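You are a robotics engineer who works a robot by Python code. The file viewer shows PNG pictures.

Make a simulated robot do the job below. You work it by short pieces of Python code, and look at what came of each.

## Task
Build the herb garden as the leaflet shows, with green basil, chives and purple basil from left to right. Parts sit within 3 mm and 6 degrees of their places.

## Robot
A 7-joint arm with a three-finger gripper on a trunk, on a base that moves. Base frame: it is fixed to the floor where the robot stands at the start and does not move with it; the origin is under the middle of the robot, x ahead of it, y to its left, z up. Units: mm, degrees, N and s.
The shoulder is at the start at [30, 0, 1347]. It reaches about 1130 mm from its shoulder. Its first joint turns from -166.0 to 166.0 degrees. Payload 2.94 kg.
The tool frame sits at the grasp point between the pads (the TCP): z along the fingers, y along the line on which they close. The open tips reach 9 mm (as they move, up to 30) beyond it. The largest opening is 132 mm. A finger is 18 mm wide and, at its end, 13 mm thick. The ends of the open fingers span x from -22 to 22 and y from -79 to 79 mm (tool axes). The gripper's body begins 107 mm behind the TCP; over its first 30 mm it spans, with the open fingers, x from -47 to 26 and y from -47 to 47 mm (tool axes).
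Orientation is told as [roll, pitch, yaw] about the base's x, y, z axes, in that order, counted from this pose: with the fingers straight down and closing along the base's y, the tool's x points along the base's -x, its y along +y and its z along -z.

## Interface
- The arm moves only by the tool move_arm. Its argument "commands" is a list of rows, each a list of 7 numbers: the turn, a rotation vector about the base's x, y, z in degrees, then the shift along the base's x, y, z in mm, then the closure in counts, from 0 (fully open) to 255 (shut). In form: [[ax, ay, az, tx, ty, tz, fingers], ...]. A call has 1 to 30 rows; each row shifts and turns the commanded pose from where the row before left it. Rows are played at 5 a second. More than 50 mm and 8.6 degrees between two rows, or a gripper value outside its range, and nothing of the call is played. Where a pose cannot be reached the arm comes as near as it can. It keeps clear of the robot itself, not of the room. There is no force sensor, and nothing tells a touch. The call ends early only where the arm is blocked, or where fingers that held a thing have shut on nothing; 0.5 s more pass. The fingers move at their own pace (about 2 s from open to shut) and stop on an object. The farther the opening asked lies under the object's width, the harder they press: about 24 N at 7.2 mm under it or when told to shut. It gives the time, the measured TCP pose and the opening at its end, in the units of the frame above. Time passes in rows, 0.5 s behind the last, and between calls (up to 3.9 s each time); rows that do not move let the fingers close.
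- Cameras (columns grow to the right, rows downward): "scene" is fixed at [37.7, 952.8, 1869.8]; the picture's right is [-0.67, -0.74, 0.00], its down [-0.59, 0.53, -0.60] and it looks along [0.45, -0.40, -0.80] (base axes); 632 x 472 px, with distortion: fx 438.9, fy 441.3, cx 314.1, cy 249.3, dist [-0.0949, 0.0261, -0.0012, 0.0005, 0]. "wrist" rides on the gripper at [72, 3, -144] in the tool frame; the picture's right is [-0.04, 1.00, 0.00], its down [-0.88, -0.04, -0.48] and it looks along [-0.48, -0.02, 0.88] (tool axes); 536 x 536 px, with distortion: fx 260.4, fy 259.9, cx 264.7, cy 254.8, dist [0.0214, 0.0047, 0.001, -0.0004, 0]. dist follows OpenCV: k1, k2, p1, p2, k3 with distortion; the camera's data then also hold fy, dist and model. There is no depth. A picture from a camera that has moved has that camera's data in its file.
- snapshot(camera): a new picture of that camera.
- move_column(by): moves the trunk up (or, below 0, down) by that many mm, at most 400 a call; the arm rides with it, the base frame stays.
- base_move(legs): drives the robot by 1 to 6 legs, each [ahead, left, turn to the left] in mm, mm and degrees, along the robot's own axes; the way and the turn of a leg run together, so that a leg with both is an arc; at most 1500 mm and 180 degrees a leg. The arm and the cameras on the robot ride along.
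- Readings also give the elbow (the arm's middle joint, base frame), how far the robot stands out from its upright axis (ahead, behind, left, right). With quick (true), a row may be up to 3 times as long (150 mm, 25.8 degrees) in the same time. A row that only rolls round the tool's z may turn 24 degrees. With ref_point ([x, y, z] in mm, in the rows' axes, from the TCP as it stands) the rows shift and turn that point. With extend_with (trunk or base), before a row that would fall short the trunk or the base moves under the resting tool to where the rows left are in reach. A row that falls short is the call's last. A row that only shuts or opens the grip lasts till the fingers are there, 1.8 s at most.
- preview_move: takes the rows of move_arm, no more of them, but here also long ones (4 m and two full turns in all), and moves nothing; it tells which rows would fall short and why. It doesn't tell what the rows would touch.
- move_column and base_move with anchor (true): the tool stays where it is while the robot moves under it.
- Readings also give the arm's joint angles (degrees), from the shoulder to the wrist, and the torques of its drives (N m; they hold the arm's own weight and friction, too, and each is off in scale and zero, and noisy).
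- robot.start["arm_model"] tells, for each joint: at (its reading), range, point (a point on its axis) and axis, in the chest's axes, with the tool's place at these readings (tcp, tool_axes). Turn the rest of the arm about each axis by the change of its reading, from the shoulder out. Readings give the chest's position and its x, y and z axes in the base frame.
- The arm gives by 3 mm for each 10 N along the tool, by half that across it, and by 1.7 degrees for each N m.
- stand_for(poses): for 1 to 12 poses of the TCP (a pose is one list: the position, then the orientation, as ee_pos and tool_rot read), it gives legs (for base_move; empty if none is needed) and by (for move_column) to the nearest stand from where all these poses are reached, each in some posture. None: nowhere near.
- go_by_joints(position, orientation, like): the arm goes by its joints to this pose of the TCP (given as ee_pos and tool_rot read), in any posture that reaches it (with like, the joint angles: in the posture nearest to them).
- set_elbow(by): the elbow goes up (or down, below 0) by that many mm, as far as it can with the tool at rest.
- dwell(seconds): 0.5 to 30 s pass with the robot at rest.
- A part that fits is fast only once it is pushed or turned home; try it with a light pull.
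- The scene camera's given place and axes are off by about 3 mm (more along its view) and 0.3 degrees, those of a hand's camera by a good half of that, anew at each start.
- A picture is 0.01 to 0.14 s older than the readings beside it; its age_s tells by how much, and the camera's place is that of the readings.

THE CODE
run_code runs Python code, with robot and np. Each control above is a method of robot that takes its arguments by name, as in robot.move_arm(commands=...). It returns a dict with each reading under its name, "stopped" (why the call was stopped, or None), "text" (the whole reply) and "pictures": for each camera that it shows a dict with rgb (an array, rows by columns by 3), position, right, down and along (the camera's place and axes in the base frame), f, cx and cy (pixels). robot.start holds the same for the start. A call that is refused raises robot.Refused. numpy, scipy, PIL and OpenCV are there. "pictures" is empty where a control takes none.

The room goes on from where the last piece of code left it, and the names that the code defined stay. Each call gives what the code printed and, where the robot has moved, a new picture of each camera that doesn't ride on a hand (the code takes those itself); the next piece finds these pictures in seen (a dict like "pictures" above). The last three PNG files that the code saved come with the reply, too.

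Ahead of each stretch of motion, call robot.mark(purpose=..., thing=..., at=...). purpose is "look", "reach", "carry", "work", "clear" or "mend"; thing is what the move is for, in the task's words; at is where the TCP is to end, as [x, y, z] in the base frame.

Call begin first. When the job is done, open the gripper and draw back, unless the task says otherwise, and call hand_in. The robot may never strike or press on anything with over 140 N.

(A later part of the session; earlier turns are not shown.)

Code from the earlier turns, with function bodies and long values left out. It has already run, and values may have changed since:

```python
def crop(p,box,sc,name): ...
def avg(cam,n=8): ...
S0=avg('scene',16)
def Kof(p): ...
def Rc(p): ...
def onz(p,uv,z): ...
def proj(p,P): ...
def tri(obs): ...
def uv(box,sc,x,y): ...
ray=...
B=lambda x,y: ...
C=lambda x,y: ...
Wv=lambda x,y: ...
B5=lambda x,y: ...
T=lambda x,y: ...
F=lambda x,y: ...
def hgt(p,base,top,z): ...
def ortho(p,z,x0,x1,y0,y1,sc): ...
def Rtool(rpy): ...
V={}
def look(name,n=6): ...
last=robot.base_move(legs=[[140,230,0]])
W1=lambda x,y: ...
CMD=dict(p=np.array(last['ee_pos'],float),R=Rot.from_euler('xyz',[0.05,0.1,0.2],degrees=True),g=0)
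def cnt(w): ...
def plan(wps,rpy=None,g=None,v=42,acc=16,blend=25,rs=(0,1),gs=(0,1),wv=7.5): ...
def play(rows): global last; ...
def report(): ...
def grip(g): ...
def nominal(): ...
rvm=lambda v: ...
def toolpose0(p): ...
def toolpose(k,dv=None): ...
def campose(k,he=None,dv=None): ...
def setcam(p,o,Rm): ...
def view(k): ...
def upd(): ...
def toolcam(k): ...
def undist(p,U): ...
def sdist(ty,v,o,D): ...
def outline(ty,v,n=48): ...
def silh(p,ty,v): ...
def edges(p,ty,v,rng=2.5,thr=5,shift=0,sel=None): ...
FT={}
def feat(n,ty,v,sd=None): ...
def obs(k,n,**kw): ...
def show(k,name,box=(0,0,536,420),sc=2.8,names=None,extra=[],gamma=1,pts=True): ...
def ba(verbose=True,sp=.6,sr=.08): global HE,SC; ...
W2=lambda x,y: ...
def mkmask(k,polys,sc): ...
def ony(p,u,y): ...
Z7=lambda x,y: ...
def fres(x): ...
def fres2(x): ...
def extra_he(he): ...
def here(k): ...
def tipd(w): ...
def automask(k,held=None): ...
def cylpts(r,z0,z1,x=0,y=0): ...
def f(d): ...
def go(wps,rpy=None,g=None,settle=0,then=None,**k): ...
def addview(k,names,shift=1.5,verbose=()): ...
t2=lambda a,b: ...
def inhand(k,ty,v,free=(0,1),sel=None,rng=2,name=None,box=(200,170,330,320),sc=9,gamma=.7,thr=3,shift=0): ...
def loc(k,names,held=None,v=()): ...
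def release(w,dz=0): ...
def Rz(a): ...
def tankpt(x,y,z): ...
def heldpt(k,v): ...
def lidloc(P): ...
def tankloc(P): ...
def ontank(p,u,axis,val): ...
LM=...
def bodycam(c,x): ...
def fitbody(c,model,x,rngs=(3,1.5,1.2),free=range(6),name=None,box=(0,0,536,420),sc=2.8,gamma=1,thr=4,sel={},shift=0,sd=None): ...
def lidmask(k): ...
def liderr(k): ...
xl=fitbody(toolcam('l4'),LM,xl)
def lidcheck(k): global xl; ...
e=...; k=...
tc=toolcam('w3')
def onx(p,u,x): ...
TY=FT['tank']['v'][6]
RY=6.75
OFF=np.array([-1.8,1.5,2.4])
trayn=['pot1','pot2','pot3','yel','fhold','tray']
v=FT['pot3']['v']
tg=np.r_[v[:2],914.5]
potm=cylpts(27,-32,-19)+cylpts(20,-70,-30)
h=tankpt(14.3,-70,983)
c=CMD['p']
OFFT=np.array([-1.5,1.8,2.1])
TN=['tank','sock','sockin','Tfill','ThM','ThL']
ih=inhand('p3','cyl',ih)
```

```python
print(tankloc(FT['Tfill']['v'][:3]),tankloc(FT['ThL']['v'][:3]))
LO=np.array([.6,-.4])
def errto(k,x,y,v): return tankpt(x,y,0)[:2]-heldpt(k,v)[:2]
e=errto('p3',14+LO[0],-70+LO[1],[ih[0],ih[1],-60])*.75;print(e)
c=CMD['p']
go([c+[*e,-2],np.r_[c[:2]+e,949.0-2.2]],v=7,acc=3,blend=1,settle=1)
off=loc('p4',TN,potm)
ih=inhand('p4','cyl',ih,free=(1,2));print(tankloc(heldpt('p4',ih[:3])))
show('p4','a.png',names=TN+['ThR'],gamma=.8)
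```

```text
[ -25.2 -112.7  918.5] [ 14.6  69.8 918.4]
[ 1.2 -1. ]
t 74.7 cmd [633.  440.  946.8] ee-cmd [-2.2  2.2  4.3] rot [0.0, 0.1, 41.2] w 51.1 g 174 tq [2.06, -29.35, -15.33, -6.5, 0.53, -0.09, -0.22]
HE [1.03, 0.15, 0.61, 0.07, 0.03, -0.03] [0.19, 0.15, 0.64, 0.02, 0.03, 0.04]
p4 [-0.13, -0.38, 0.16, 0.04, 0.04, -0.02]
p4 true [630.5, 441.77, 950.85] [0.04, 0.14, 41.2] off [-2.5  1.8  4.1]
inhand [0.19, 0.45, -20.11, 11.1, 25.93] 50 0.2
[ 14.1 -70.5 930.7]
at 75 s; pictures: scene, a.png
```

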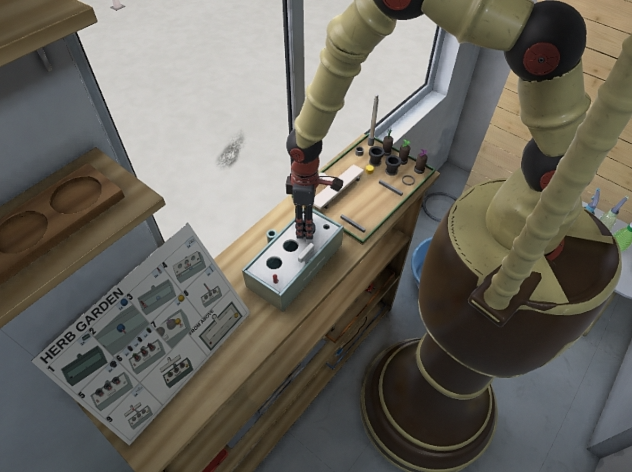

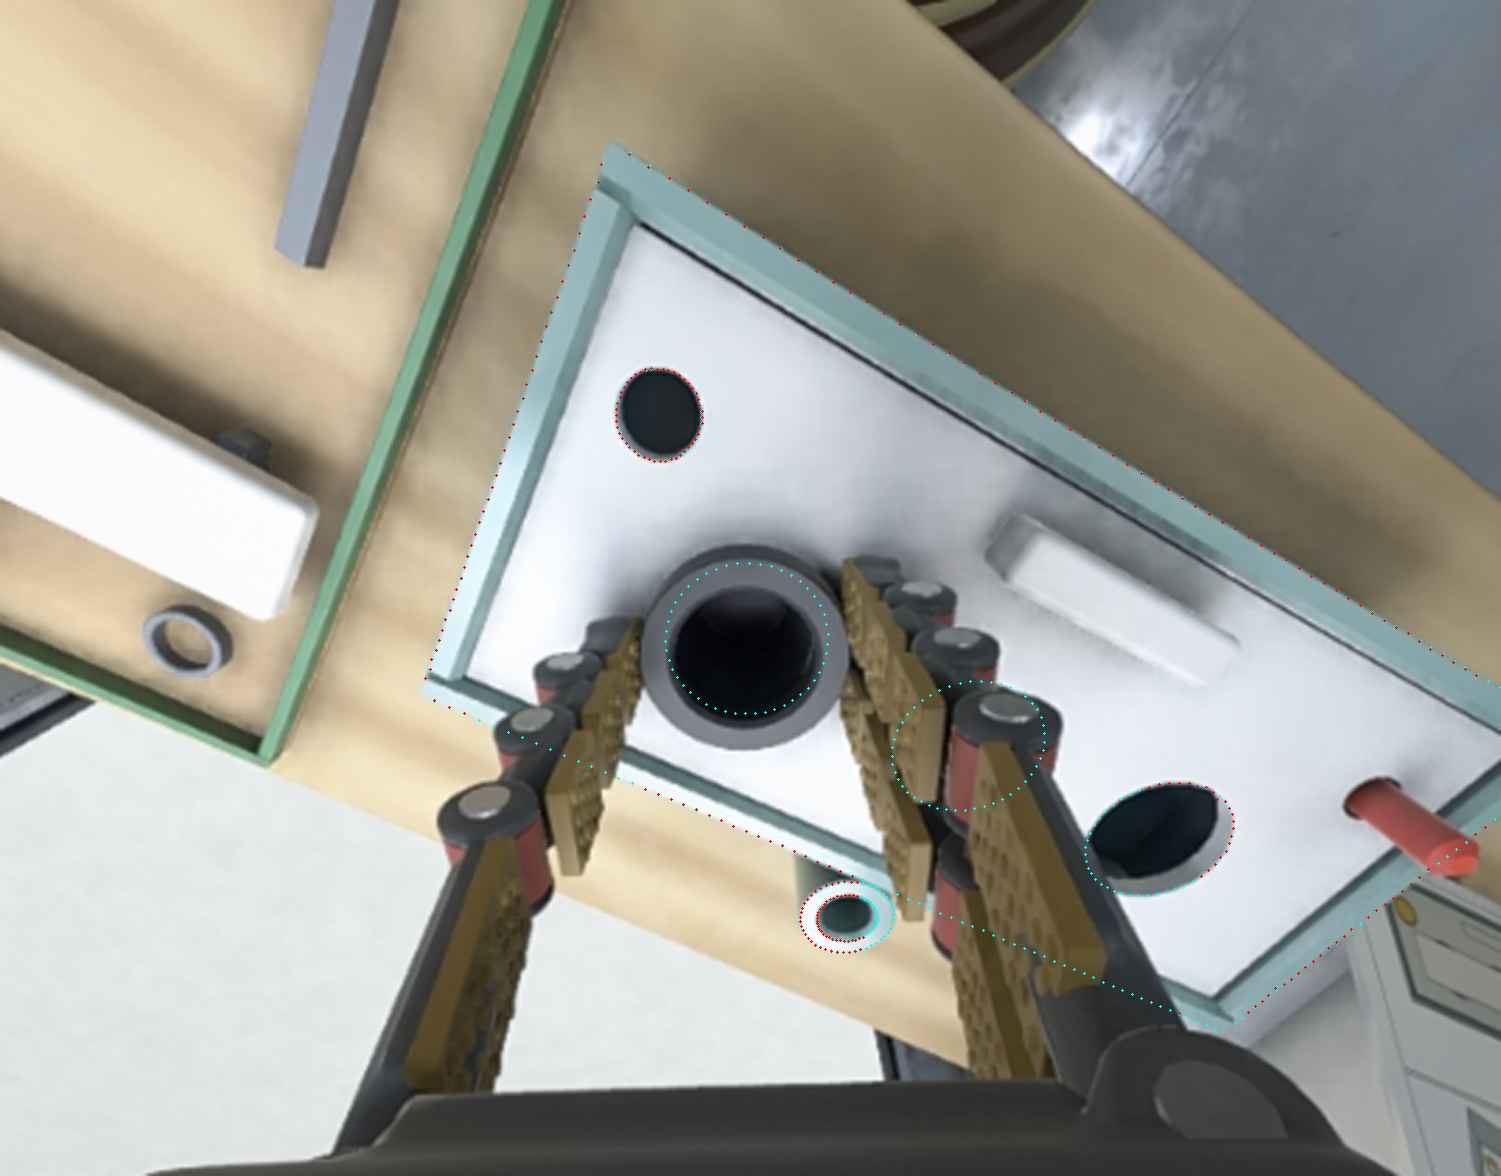

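```python
OFFR=np.array([-1.7,1.6,2.2]);OFFT=np.array([-2.3,2.1,2.3])
def pick(thing,tg,yaw,wo,wc,zt=1005,off=OFFR,blend=[25,40],gs=(.15,.6)):
    robot.mark(purpose='reach',thing=thing,at=[float(x) for x in tg]);c=CMD['p'];q=np.array(tg)-off
    go([[c[0],c[1],zt],[q[0],q[1],zt],q],[0,0,yaw],g=cnt(wo),rs=(.12,.75),gs=gs,blend=blend,acc=9,settle=1,then=cnt(wc))
def carry(thing,tg,yaw,zt,zend,off=OFFT,blend=[50,25]):
    robot.mark(purpose='carry',thing=thing,at=[float(tg[0]),float(tg[1]),zend]);c=CMD['p'];q=np.array(tg)-off
    go([[c[0],c[1],zt],[q[0],q[1],zt],q],[0,0,yaw],rs=(.2,.85),blend=blend,acc=10,settle=2)
def letgo(thing,w,dz):
    robot.mark(purpose='clear',thing=thing,at=(CMD['p']+[0,0,50]).tolist());release(w,dz)
letgo('pot',58,1.5)
v=FT['pot2']['v'];pick('pot',np.r_[v[:2],914.5],RY+30,63,42)
off=loc('p5',['pot1','yel','tray'],potm);print(v)
ih=inhand('p5','cyl',[0,0,v[2]-here('p5')[0][2],11.1,25.93])
assert 49<last['width']<54 and np.abs(ih[:2]).max()<1.5
carry('pot',tankpt(14+LO[0],LO[1]-.2,993),TY+30,1035,951)
TN=['tank','sock','sockin','Tfill','ThL']
off=loc('p6',TN,potm)
ih=inhand('p6','cyl',ih);print(tankloc(heldpt('p6',[ih[0],ih[1],-68])))
show('p6','a.png',names=TN+['ThM'],gamma=.8);show('p5','b.png',names=[],gamma=.8)
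```

```text
t 75.6 cmd [633.  440.  948.3] ee-cmd [-2.2  2.   3.2] rot [0.1, 0.2, 41.3] w 57.6 g 143 tq [2.12, -28.83, -16.43, -7.32, 0.4, 0.05, -0.14]
t 81.1 cmd [674.1  19.8 912.3] ee-cmd [-0.9  0.7  3.3] rot [0.1, 0.0, 36.8] w 50.8 g 174 tq [0.45, -31.38, -16.48, -6.1, 0.41, 0.01, -0.25]
HE [1.03, 0.16, 0.6, 0.08, 0.03, -0.04] [0.18, 0.14, 0.64, 0.02, 0.03, 0.04]
p5 [-0.5, 0.16, -0.26, -0.03, 0.02, 0.02]
p5 true [672.32, 20.46, 914.91] [0.03, 0.09, 36.8] off [-1.8  0.7  2.6]
[672.4  21.4 894.3  11.   25.9]
inhand [1.38, 0.2, -20.58, 11.1, 25.93] 49 0.28
t 86.2 cmd [619.5 508.8 990.7] ee-cmd [-1.4  0.8  3.9] rot [0.1, 0.3, 41.1] w 50.8 g 174 tq [2.08, -29.15, -17.0, -8.86, 0.33, -0.01, -0.29]
HE [1.0, 0.17, 0.61, 0.07, 0.04, -0.03] [0.18, 0.14, 0.61, 0.02, 0.03, 0.03]
p6 [-0.45, 1.03, 0.21, -0.02, 0.01, -0.03]
p6 true [618.06, 510.3, 994.61] [0.03, 0.33, 41.15] off [-1.4  1.5  3.9]
inhand [1.29, 0.37, -20.58, 11.1, 25.93] 48 0.22
[ 15.9  -0.5 926.6]
at 86 s; pictures: scene, a.png, b.png
```

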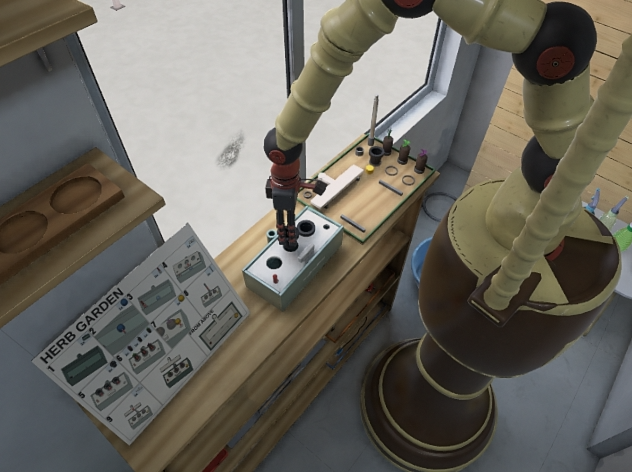

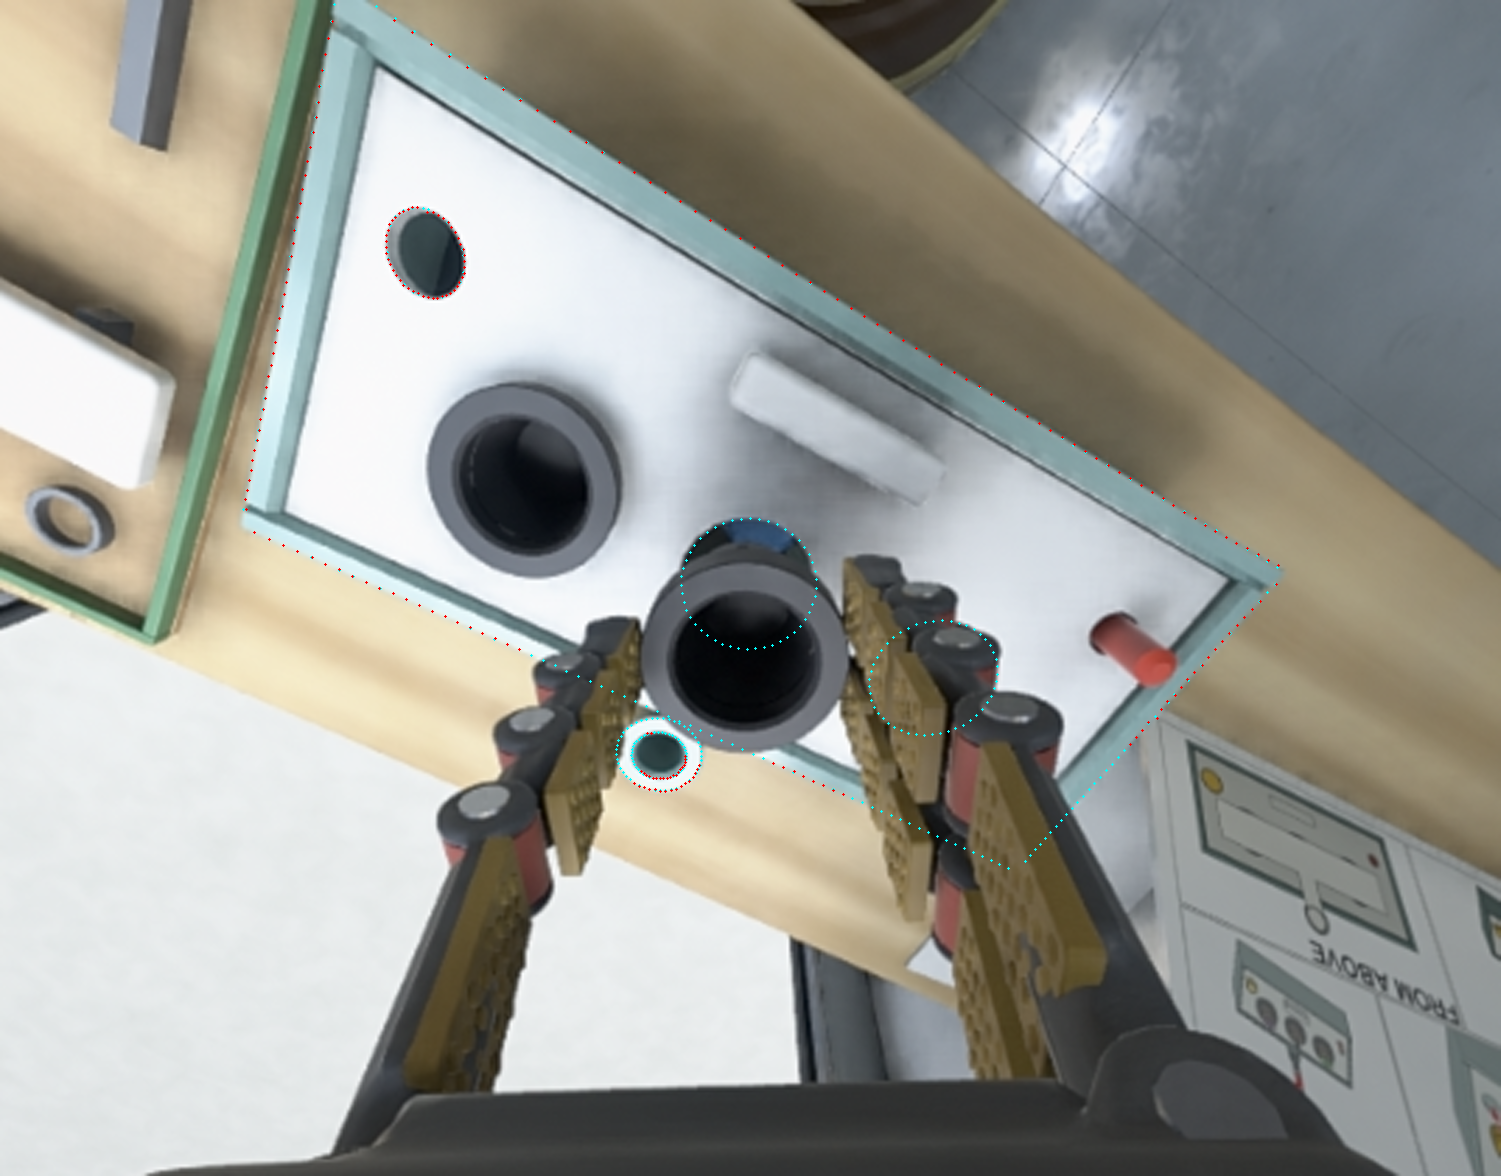

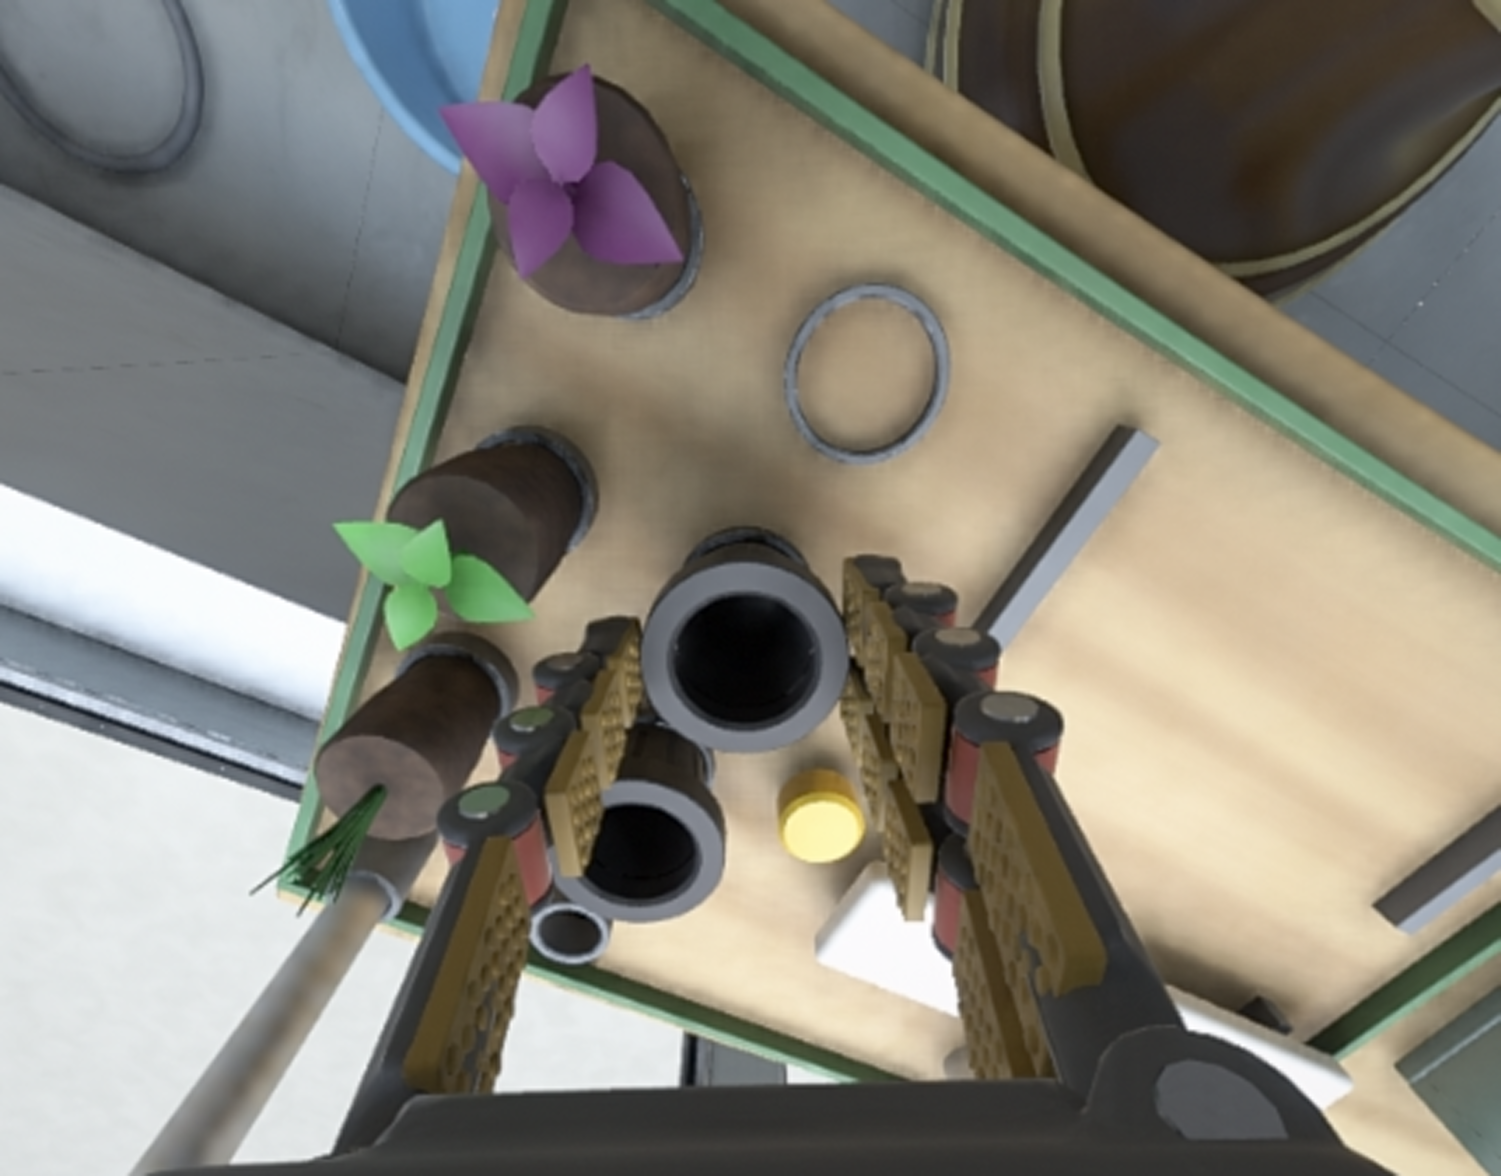

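```python
e=errto('p6',14+LO[0],LO[1],[ih[0]*.7,ih[1],-60])*.6;print(e)
c=CMD['p']
go([c+[*e,-3],np.r_[c[:2]+e,950.0-2.4]],v=7,acc=3,blend=1,settle=1)
off=loc('p7',TN,potm)
ih=inhand('p7','cyl',ih,free=(0,1));print(tankloc(heldpt('p7',ih[:3])))
show('p7','a.png',names=TN,gamma=.8)
pl={}
for n,pn in(('chv','pot1'),('grn','pot2'),('pur','pot3')):
    q=FT[pn]['v'][:3]+Rz(RY)@[0,-67,0];feat(n,'cyl',[q[0],q[1],906,40,16],[50,50,50,.1,5])
print(tri([(V['f1'],W2(440,553)),(V['p5'],W2(378,788))]),FT['chv']['v'])
ph=tri([(V['w3'],Z7(361,1068)),(V['w1'],W1(648,696)),(V['w2'],W2(674,790))]);pt=tri([(S0,B(468,75)),(V['w1'],W1(643,886))]);print(ph,pt)
feat('post','cyl',[*ph[0][:2],1020,130,8],[50,50,.1,.1,5]);feat('phold','cyl',[*ph[0],ph[0][2]-846,11.3],[50,50,50,5,5])
for it in range(3):
    kw=dict(rng=2 if it==0 else 1.3,shift=2 if it==0 else 0)
    for k in('w1','w2','w3','w4','f1','f2','p1','p2','p5'):
        for n in('chv','grn','pur'):obs(k,n,sel=lambda U,P:P[:,2]>870,**kw)
    for k in('w1','w2','w3','w4','f2','p5','S'):
        obs(k,'post',sel=lambda U,P:(P[:,2]>893)&(P[:,2]<1018),**kw)
    for k in('w1','w2','w3','w4'):obs(k,'phold',**kw)
    ba(False if it<2 else ['chv','grn','pur','post','phold'])
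nn=['chv','grn','pur','post','phold']
show('p5','b.png',(30,0,280,420),3.5,names=nn,gamma=.8);show('w1','c.png',(205,130,300,370),6,names=nn)
```

```text
[-0.6  0.1]
t 88.3 cmd [618.8 508.9 947.6] ee-cmd [-1.3  2.   3.1] rot [0.1, 0.0, 41.1] w 50.8 g 174 tq [1.77, -28.48, -16.95, -8.23, 0.27, -0.09, -0.26]
HE [0.99, 0.16, 0.59, 0.07, 0.04, -0.04] [0.18, 0.14, 0.61, 0.02, 0.03, 0.03]
p7 [0.36, -0.33, 0.42, -0.02, 0.0, -0.03]
p7 true [617.47, 509.63, 951.26] [0.05, 0.03, 41.08] off [-1.4  0.7  3.7]
inhand [1.34, 0.46, -20.58, 11.1, 25.93] 49 0.18
[ 15.6  -0.8 930.7]
(array([747.8, -36.9, 906.2]), array([0.8, 0.8])) [748.  -37.1 906.   40.   16. ]
(array([815.2, -29.2, 877.6]), array([1.2, 2.8, 1.9])) (array([ 815.5,  -28.2, 1045.8]), array([0.9, 0.9]))
HE [0.97, 0.15, 0.58, 0.07, 0.05, -0.04] [0.18, 0.14, 0.61, 0.02, 0.03, 0.03]
chv [747.73, -36.91, 905.45, 40.0, 16.72] se [0.2 0.2 0.6] {'w1': 0.2, 'w2': 0.19, 'w3': 0.1, 'w4': 0.1, 'f1': 0.2, 'f2': 0.2, 'p1': 0.18, 'p2': 0.21, 'p5': 0.1}
grn [680.33, -44.93, 905.08, 40.0, 16.73] se [0.2 0.2 0.6] {'w1': 0.15, 'w2': 0.2, 'w3': 0.12, 'w4': 0.1, 'f1': 0.2, 'f2': 0.2, 'p1': 0.11, 'p2': 0.11, 'p5': 0.15}
phold [815.89, -28.81, 876.91, 30.34, 12.08] se [0.3 0.3 0.8] {'w1': 0.32, 'w2': 0.32, 'w3': 0.27, 'w4': 0.17}
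post [815.16, -28.95, 1020.0, 130.0, 7.83] se [0.3 0.3 0.1] {'w1': 0.2, 'w2': 0.11, 'w3': 0.1, 'f2': 0.19, 'p5': 0.0, 'S': 0.1}
pur [613.02, -52.94, 904.79, 40.0, 16.8] se [0.2 0.2 0.7] {'w1': 0.2, 'w2': 0.2, 'f1': 0.1, 'p1': 0.19, 'p2': 0.18, 'p5': 0.1}
at 88 s; pictures: scene, a.png, b.png, c.png
```

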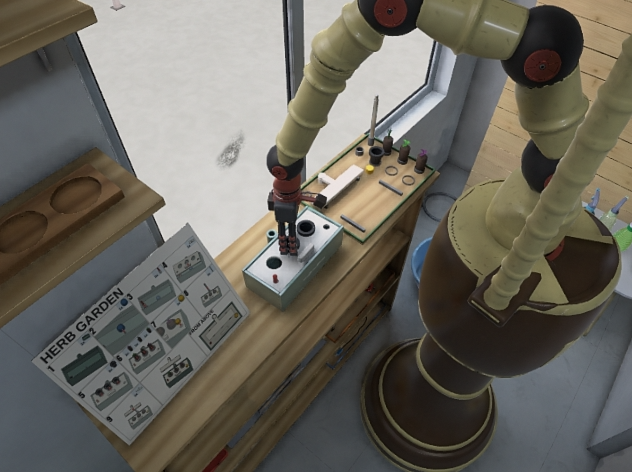

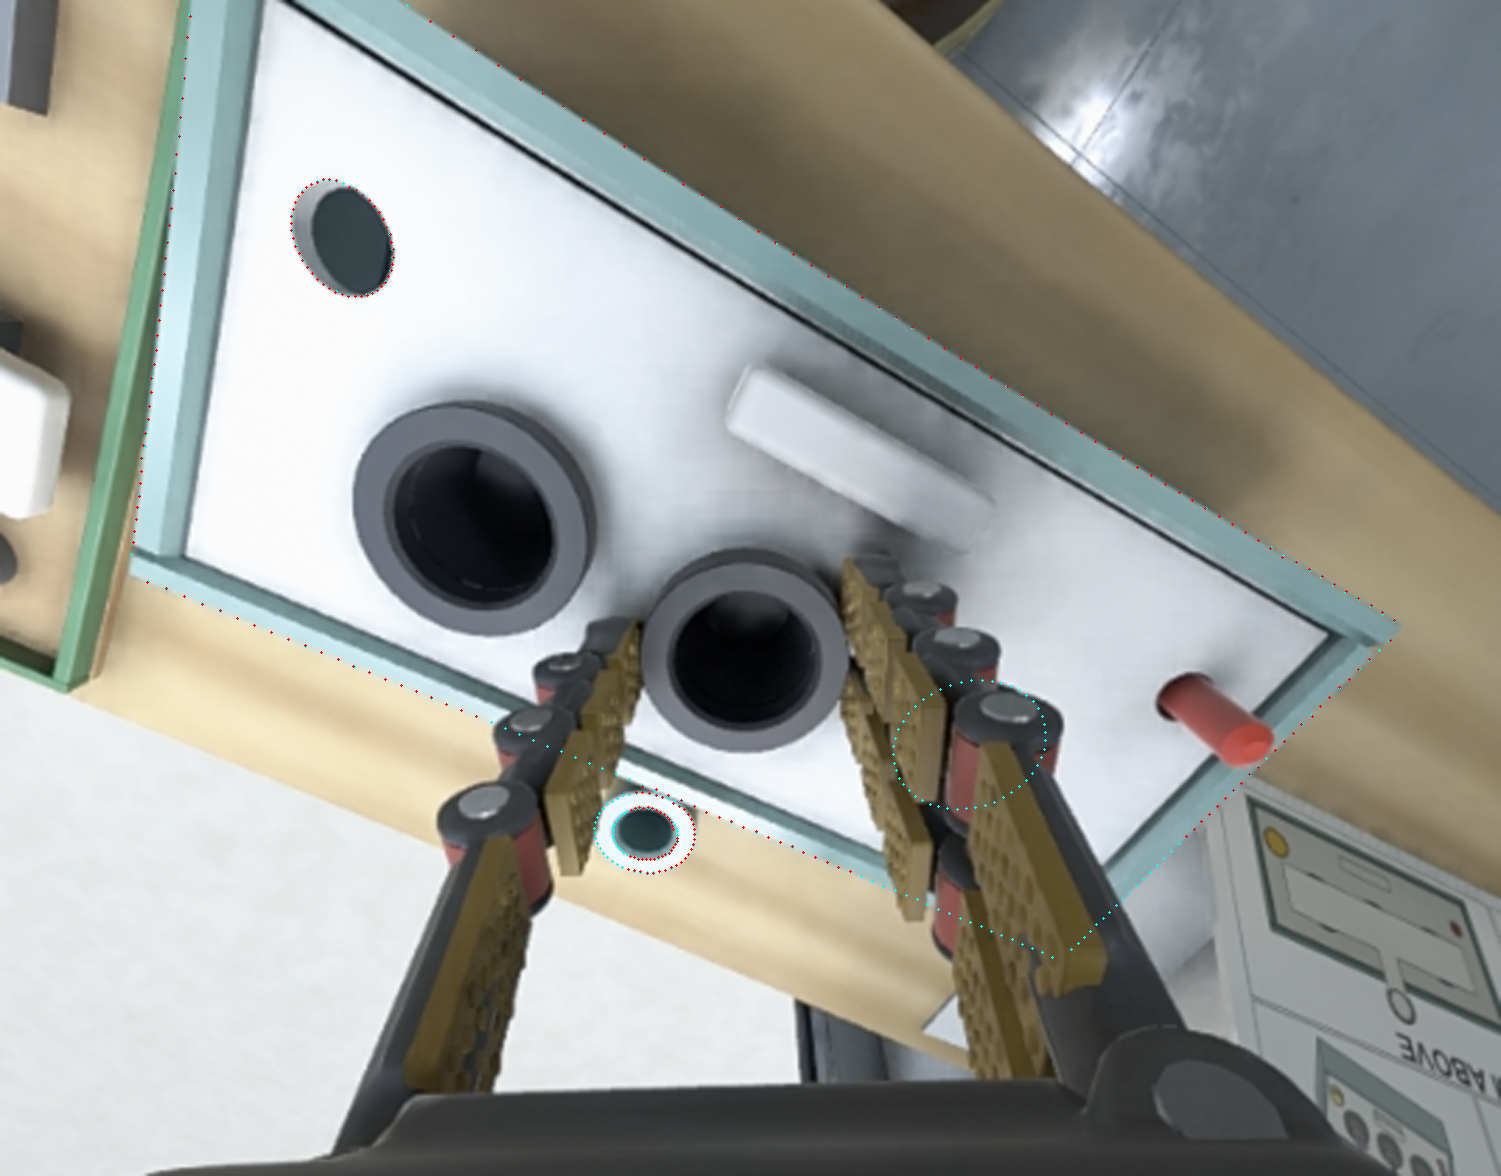

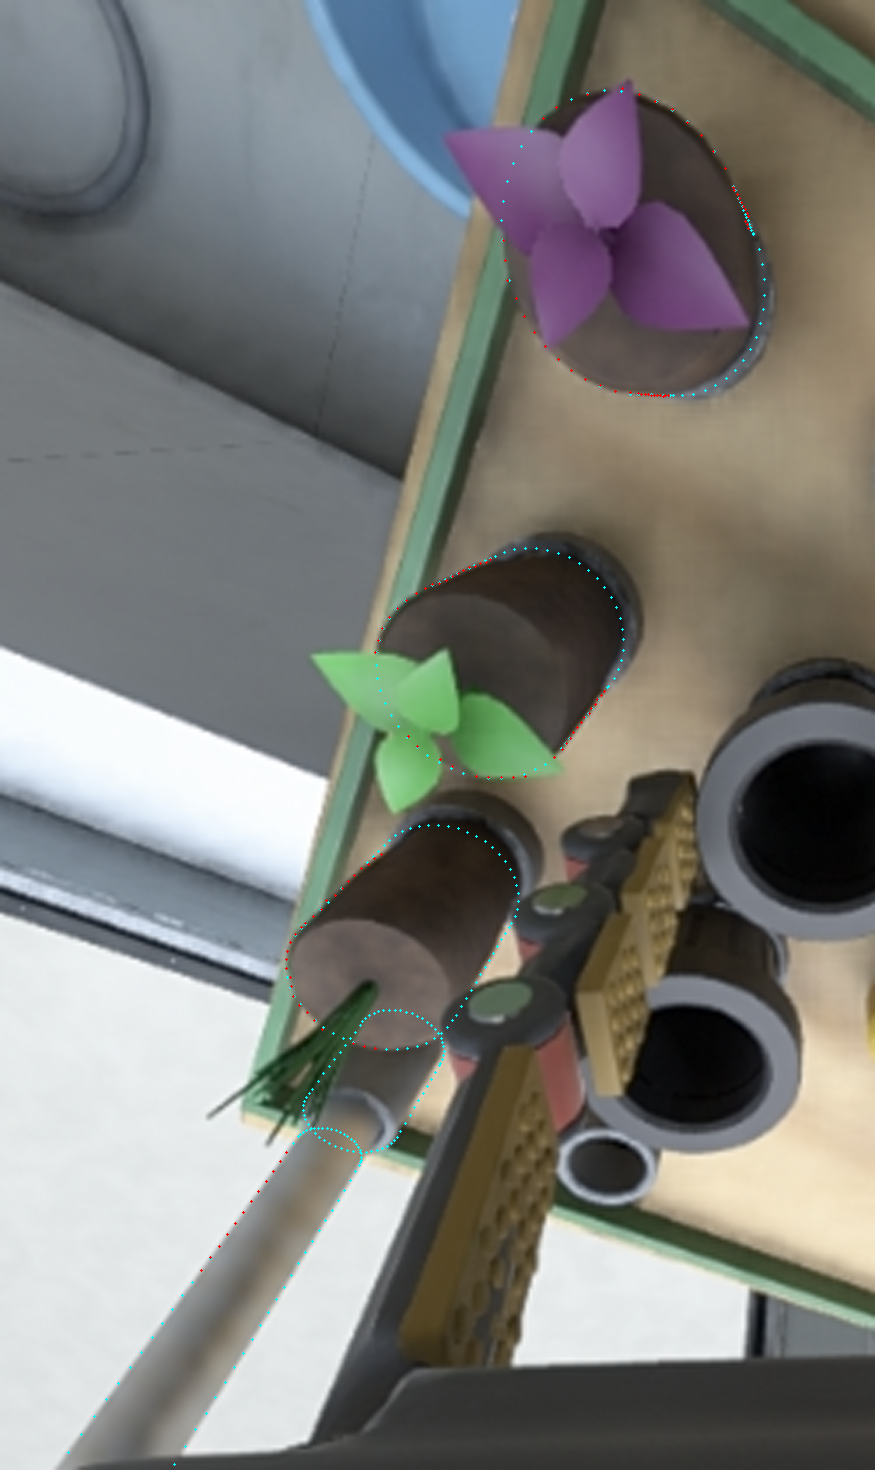

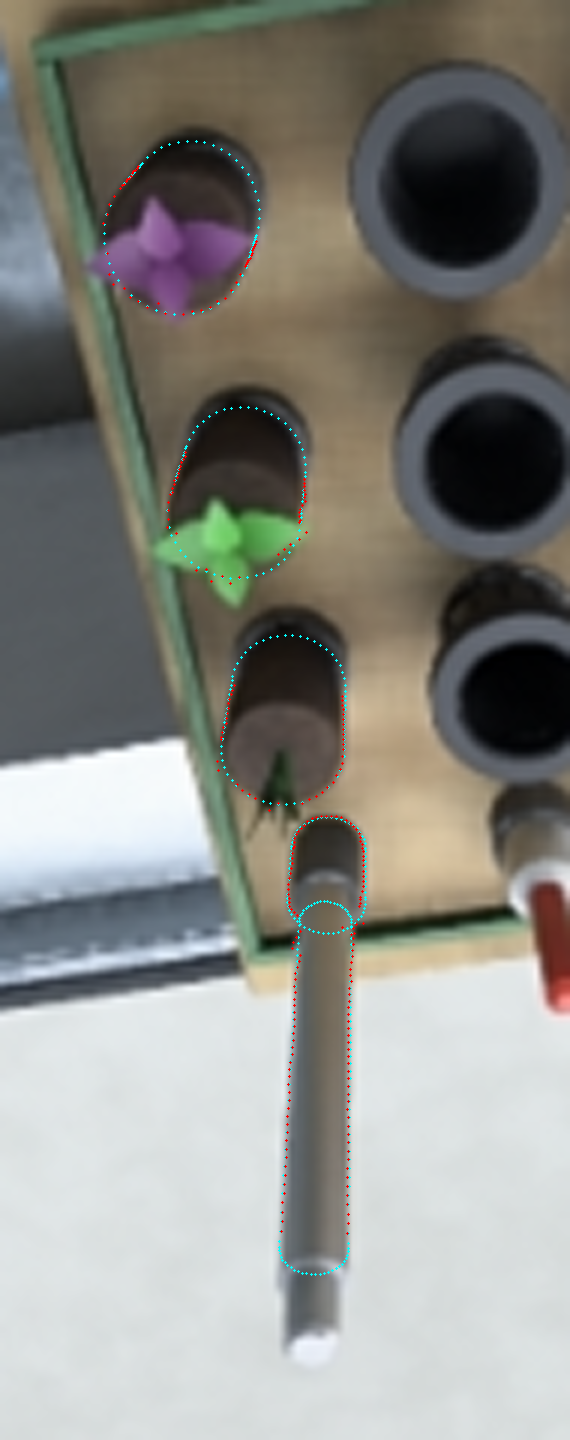

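```python
letgo('pot',57,1.0)
v=FT['pot1']['v'];pick('pot',np.r_[v[:2],914.5],RY+38,63,42,off=np.array([-1.6,1.1,2.4]))
off=loc('p8',['chv','grn','yel','tray','fhold'],potm);print(v)
ih=inhand('p8','cyl',[0,0,v[2]-here('p8')[0][2],11.1,25.93])
assert 49<last['width']<54 and np.abs(ih[:2]).max()<2
carry('pot',tankpt(14+LO[0],70+LO[1],992)-Rz(TY+38)@[ih[0]*.7,ih[1],0],TY+38,1035,951,off=np.array([-1.4,1.3,2.6]))
feat('PR','cyl',[*tankpt(14.3,-70.5,930.5),11.1,25.93]);feat('PM','cyl',[*tankpt(15,-.5,930.5),11.1,25.93])
for k in('p6','p7'):obs(k,'PR',rng=1.5)
TN=['tank','sock','sockin','Tfill','PR','PM']
off=loc('p9',TN,potm,v=['PR','PM'])
ih=inhand('p9','cyl',ih);print(tankloc(heldpt('p9',[ih[0],ih[1],-68])))
show('p9','a.png',names=TN+['ThL'],gamma=.8);show('p8','b.png',names=[],gamma=.8)
```

```text
t 89.2 cmd [618.8 508.9 948.6] ee-cmd [-1.5  2.2  2.4] rot [0.0, 0.1, 41.1] w 56.9 g 145 tq [1.78, -31.09, -17.48, -8.09, 0.39, -0.08, -0.23]
t 95.4 cmd [741.7  28.3 912.1] ee-cmd [-2.   2.4  4.8] rot [-0.2, 0.1, 44.7] w 51.0 g 174 tq [2.43, -32.25, -17.7, -8.04, 0.75, 0.08, -0.26]
HE [0.97, 0.17, 0.59, 0.08, 0.05, -0.04] [0.18, 0.14, 0.61, 0.02, 0.03, 0.03]
p8 [0.04, 0.24, -0.16, 0.02, -0.04, 0.03]
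p8 true [740.52, 29.92, 915.98] [-0.21, 0.02, 44.74] off [-1.2  1.6  3.9]
[740.1  29.4 894.3  11.   25.9]
inhand [0.76, 0.09, -21.65, 11.1, 25.93] 46 0.2
t 100.8 cmd [604.6 578.  989.4] ee-cmd [0.2 0.9 4.7] rot [-0.2, 0.0, 49.3] w 51.0 g 174 tq [2.52, -30.69, -18.13, -9.42, 0.45, -0.08, -0.01]
HE [0.94, 0.18, 0.58, 0.07, 0.05, -0.03] [0.18, 0.14, 0.61, 0.02, 0.03, 0.03]
p9 [-0.81, 0.33, -0.62, -0.04, 0.04, -0.06]
PM [617.75, 510.9, 931.84, 10.88, 25.76] se [ 6.8  1.7 21.5] {'p9': 0.1}
PR [630.79, 442.63, 930.21, 10.98, 25.92] se [0.2 0.2 0.7] {'p6': 0.12, 'p7': 0.06, 'p9': 0.09}
p9 true [603.1, 579.77, 993.19] [-0.21, 0.09, 49.2] off [-1.5  1.8  3.8]
inhand [0.8, 0.07, -21.65, 11.1, 25.93] 50 0.18
[ 14.8  70.  925.2]
at 101 s; pictures: scene, a.png, b.png
```

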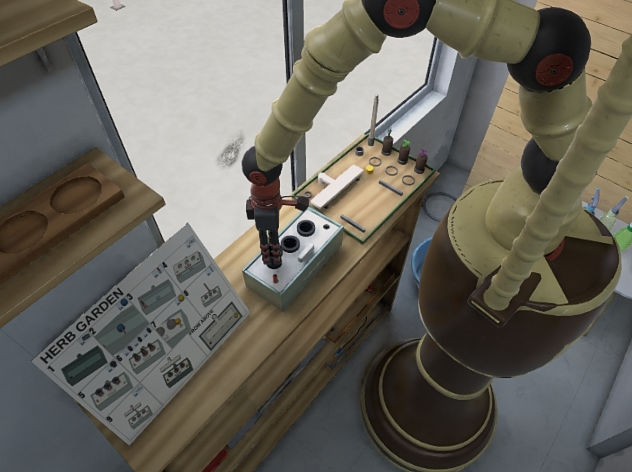

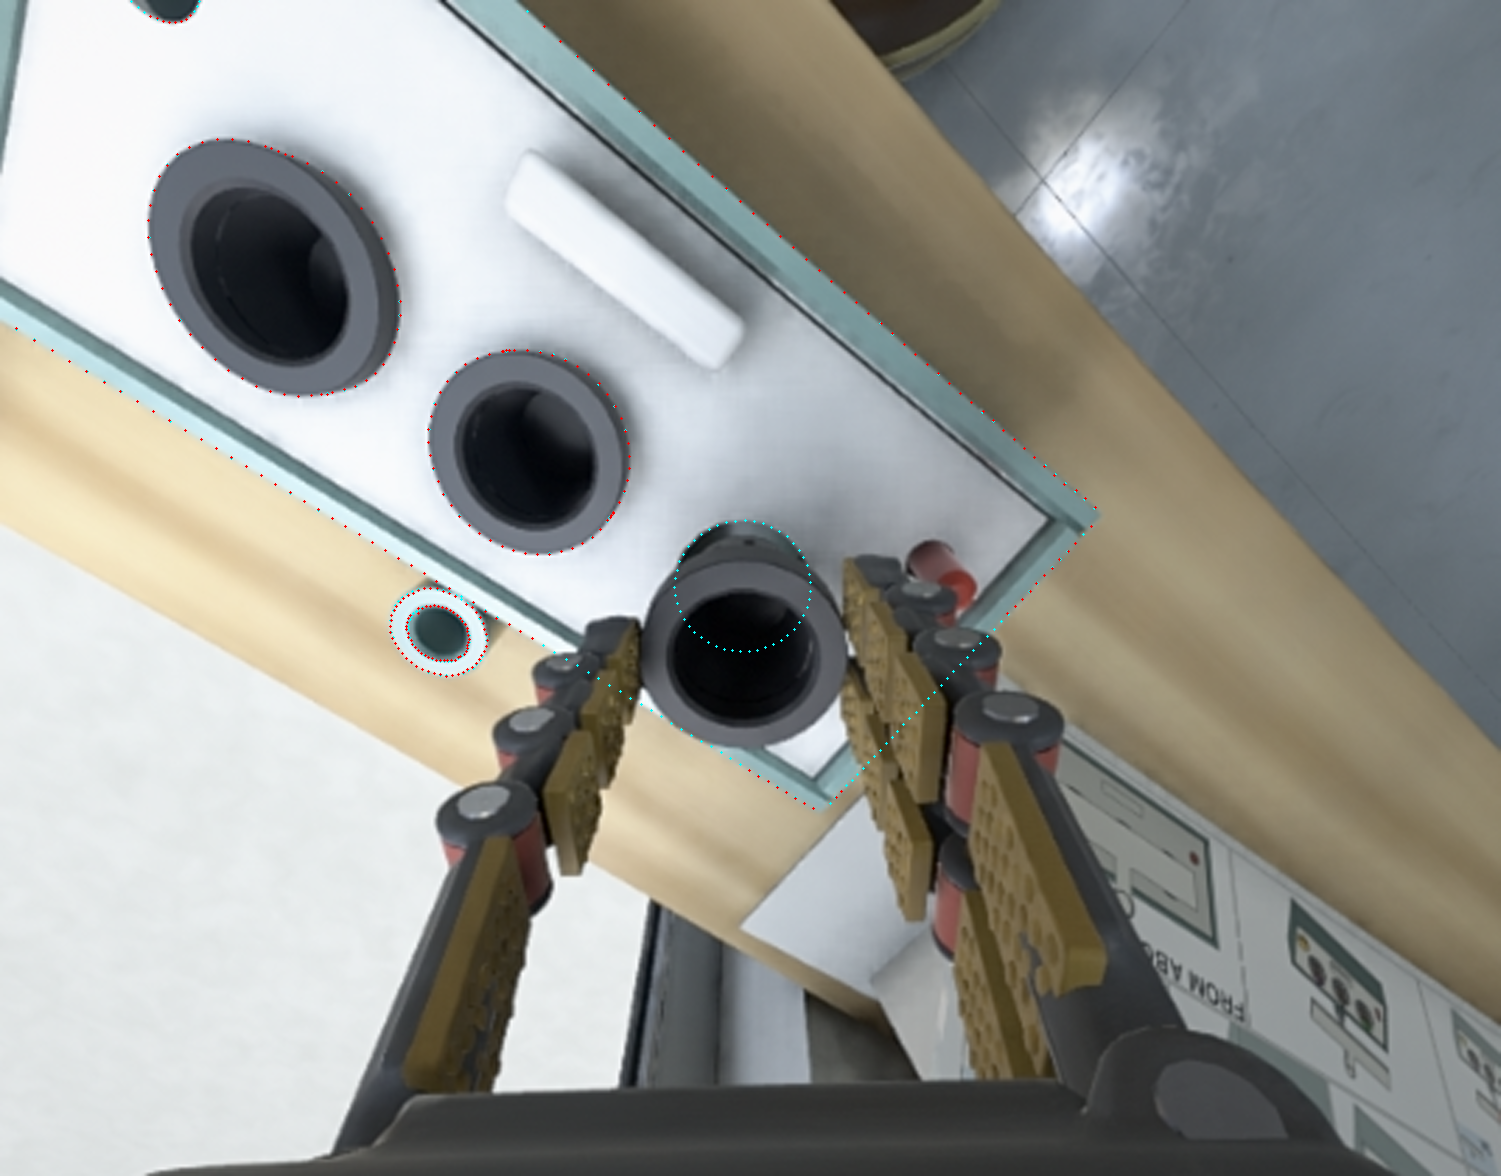

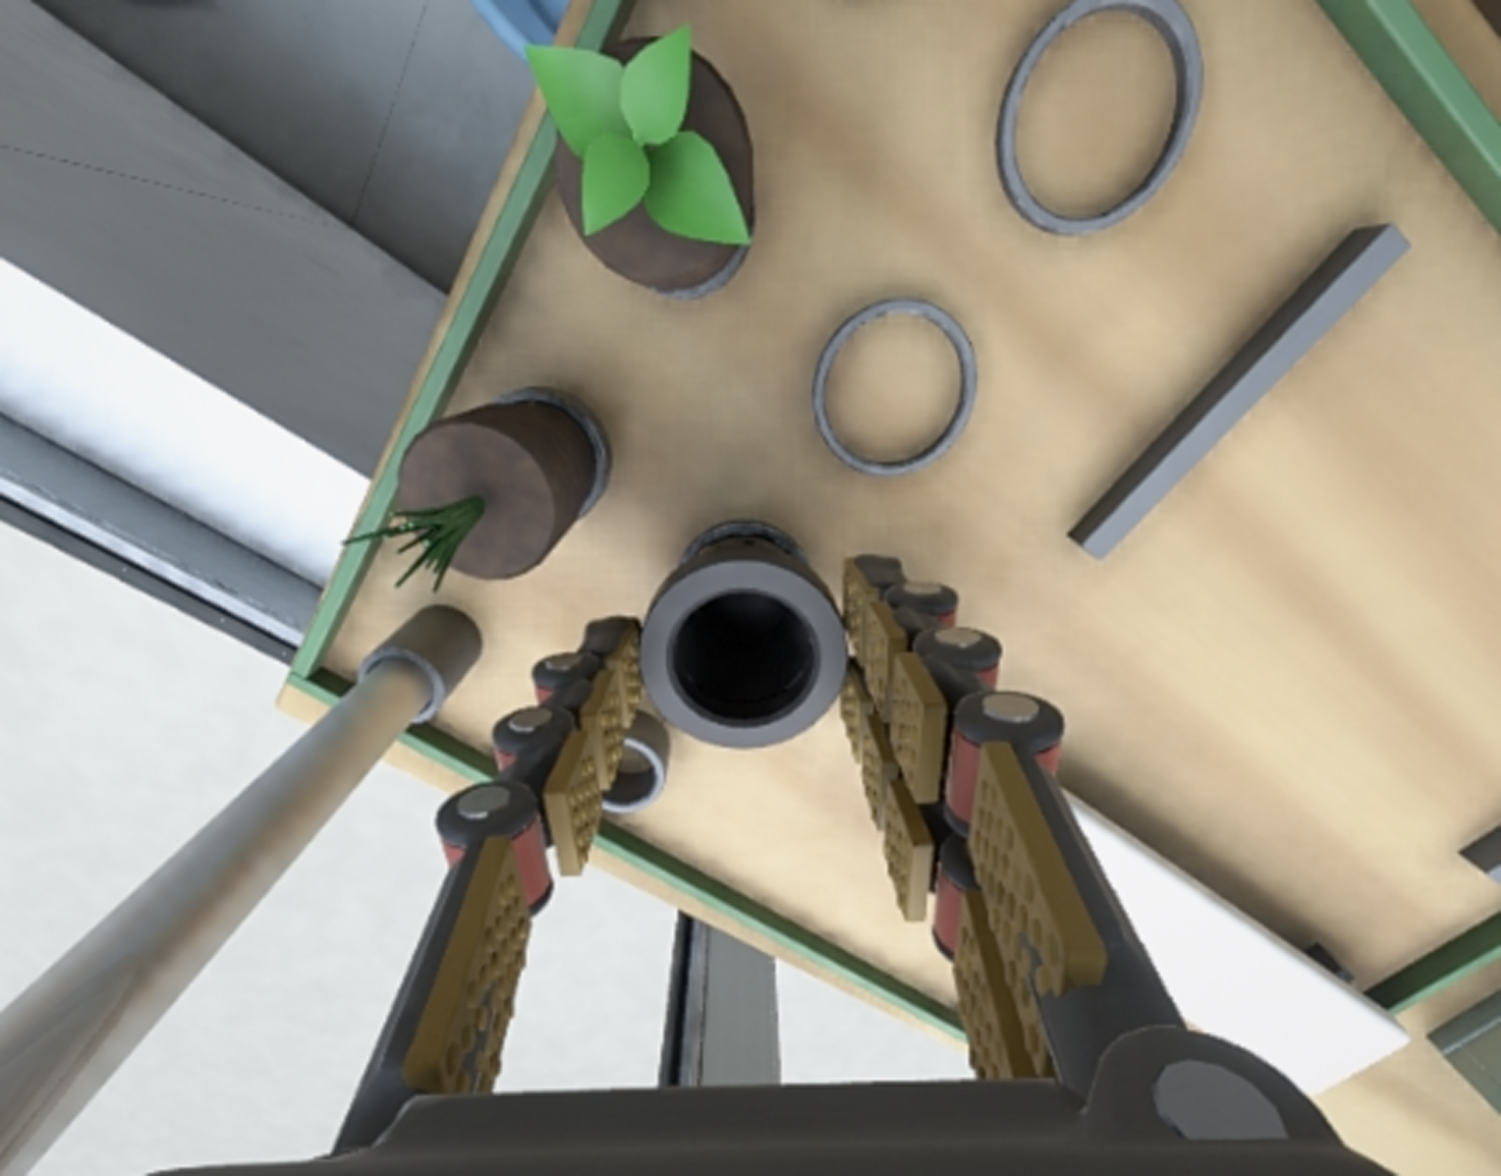

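```python
FT['PM']['sd'][2]=.5;FT['PM']['v0'][2]=930.3
e=errto('p9',14+LO[0],70+LO[1],[ih[0]*.7,ih[1],-60])*.6;print(e)
c=CMD['p']
go([c+[*e,-3],np.r_[c[:2]+e,951.0-2.8]],v=7,acc=3,blend=1,settle=1)
off=loc('p10',TN,potm)
ih=inhand('p10','cyl',ih,free=(0,1));q=tankloc(heldpt('p10',ih[:3]));print(q)
assert q[2]<931.5
feat('PL','cyl',[*tankpt(q[0],q[1],930.3),11.1,25.93],[50,50,.5,1,1])
letgo('pot',57,1.0)
v=FT['grn']['v'];tg=np.r_[v[:2],975];robot.mark(purpose='reach',thing='green basil',at=[v[0],v[1],923.5]);c=CMD['p'];OFFR=np.array([-2,1.2,2.8]);q=tg-OFFR
go([[c[0],c[1],1015],[q[0],q[1],1015],q],[0,0,RY+90],g=cnt(46),rs=(.12,.8),gs=(.15,.6),blend=[25,25],acc=10,settle=2)
off=loc('g1',['chv','grn','pur','yel','tray','fhold','phold','post'],v=['grn'])
show('g1','a.png',names=['grn','pur','chv','post'],gamma=.8)
```

```text
[ 0.  -0.2]
t 102.9 cmd [604.6 577.8 948.2] ee-cmd [-2.9  1.2  3.6] rot [-0.3, 0.0, 49.3] w 51.0 g 174 tq [1.4, -28.78, -17.51, -8.81, 0.28, -0.14, -0.17]
HE [0.94, 0.17, 0.48, 0.07, 0.05, -0.03] [0.17, 0.14, 0.57, 0.02, 0.03, 0.03]
p10 [0.39, 0.27, 0.18, 0.01, 0.04, -0.08]
p10 true [602.55, 579.37, 951.67] [-0.24, 0.03, 49.2] off [-2.1  1.6  3.5]
inhand [0.9, 0.14, -21.65, 11.1, 25.93] 53 0.12
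[ 14.3  70.  930. ]
t 103.8 cmd [604.6 577.8 949.2] ee-cmd [-2.9  1.   2.6] rot [-0.2, 0.2, 49.2] w 57.1 g 145 tq [2.11, -31.27, -16.88, -8.42, 0.29, -0.14, -0.3]
t 109.5 cmd [682.3 -46.1 972.2] ee-cmd [-2.9  2.6  1.8] rot [-0.1, -0.1, 96.9] w 45.8 g 166 tq [0.72, -32.46, -18.66, -9.12, 0.28, -0.1, -0.29]
HE [0.94, 0.1, 0.32, 0.05, 0.06, -0.03] [0.17, 0.14, 0.54, 0.02, 0.02, 0.03]
g1 [0.18, 0.03, 0.35, -0.02, 0.04, -0.02]
grn [680.3, -44.91, 905.22, 40.01, 16.76] se [0.2 0.2 0.6] {'w1': 0.15, 'w2': 0.18, 'w3': 0.14, 'w4': 0.11, 'f1': 0.24, 'f2': 0.17, 'p1': 0.11, 'p2': 0.12, 'p5': 0.16, 'p8': 0.21, 'g1': 0.2}
g1 true [679.38, -44.26, 974.34] [-0.03, -0.07, 96.88] off [-3.   1.9  2.1]
at 110 s; pictures: scene, a.png
```

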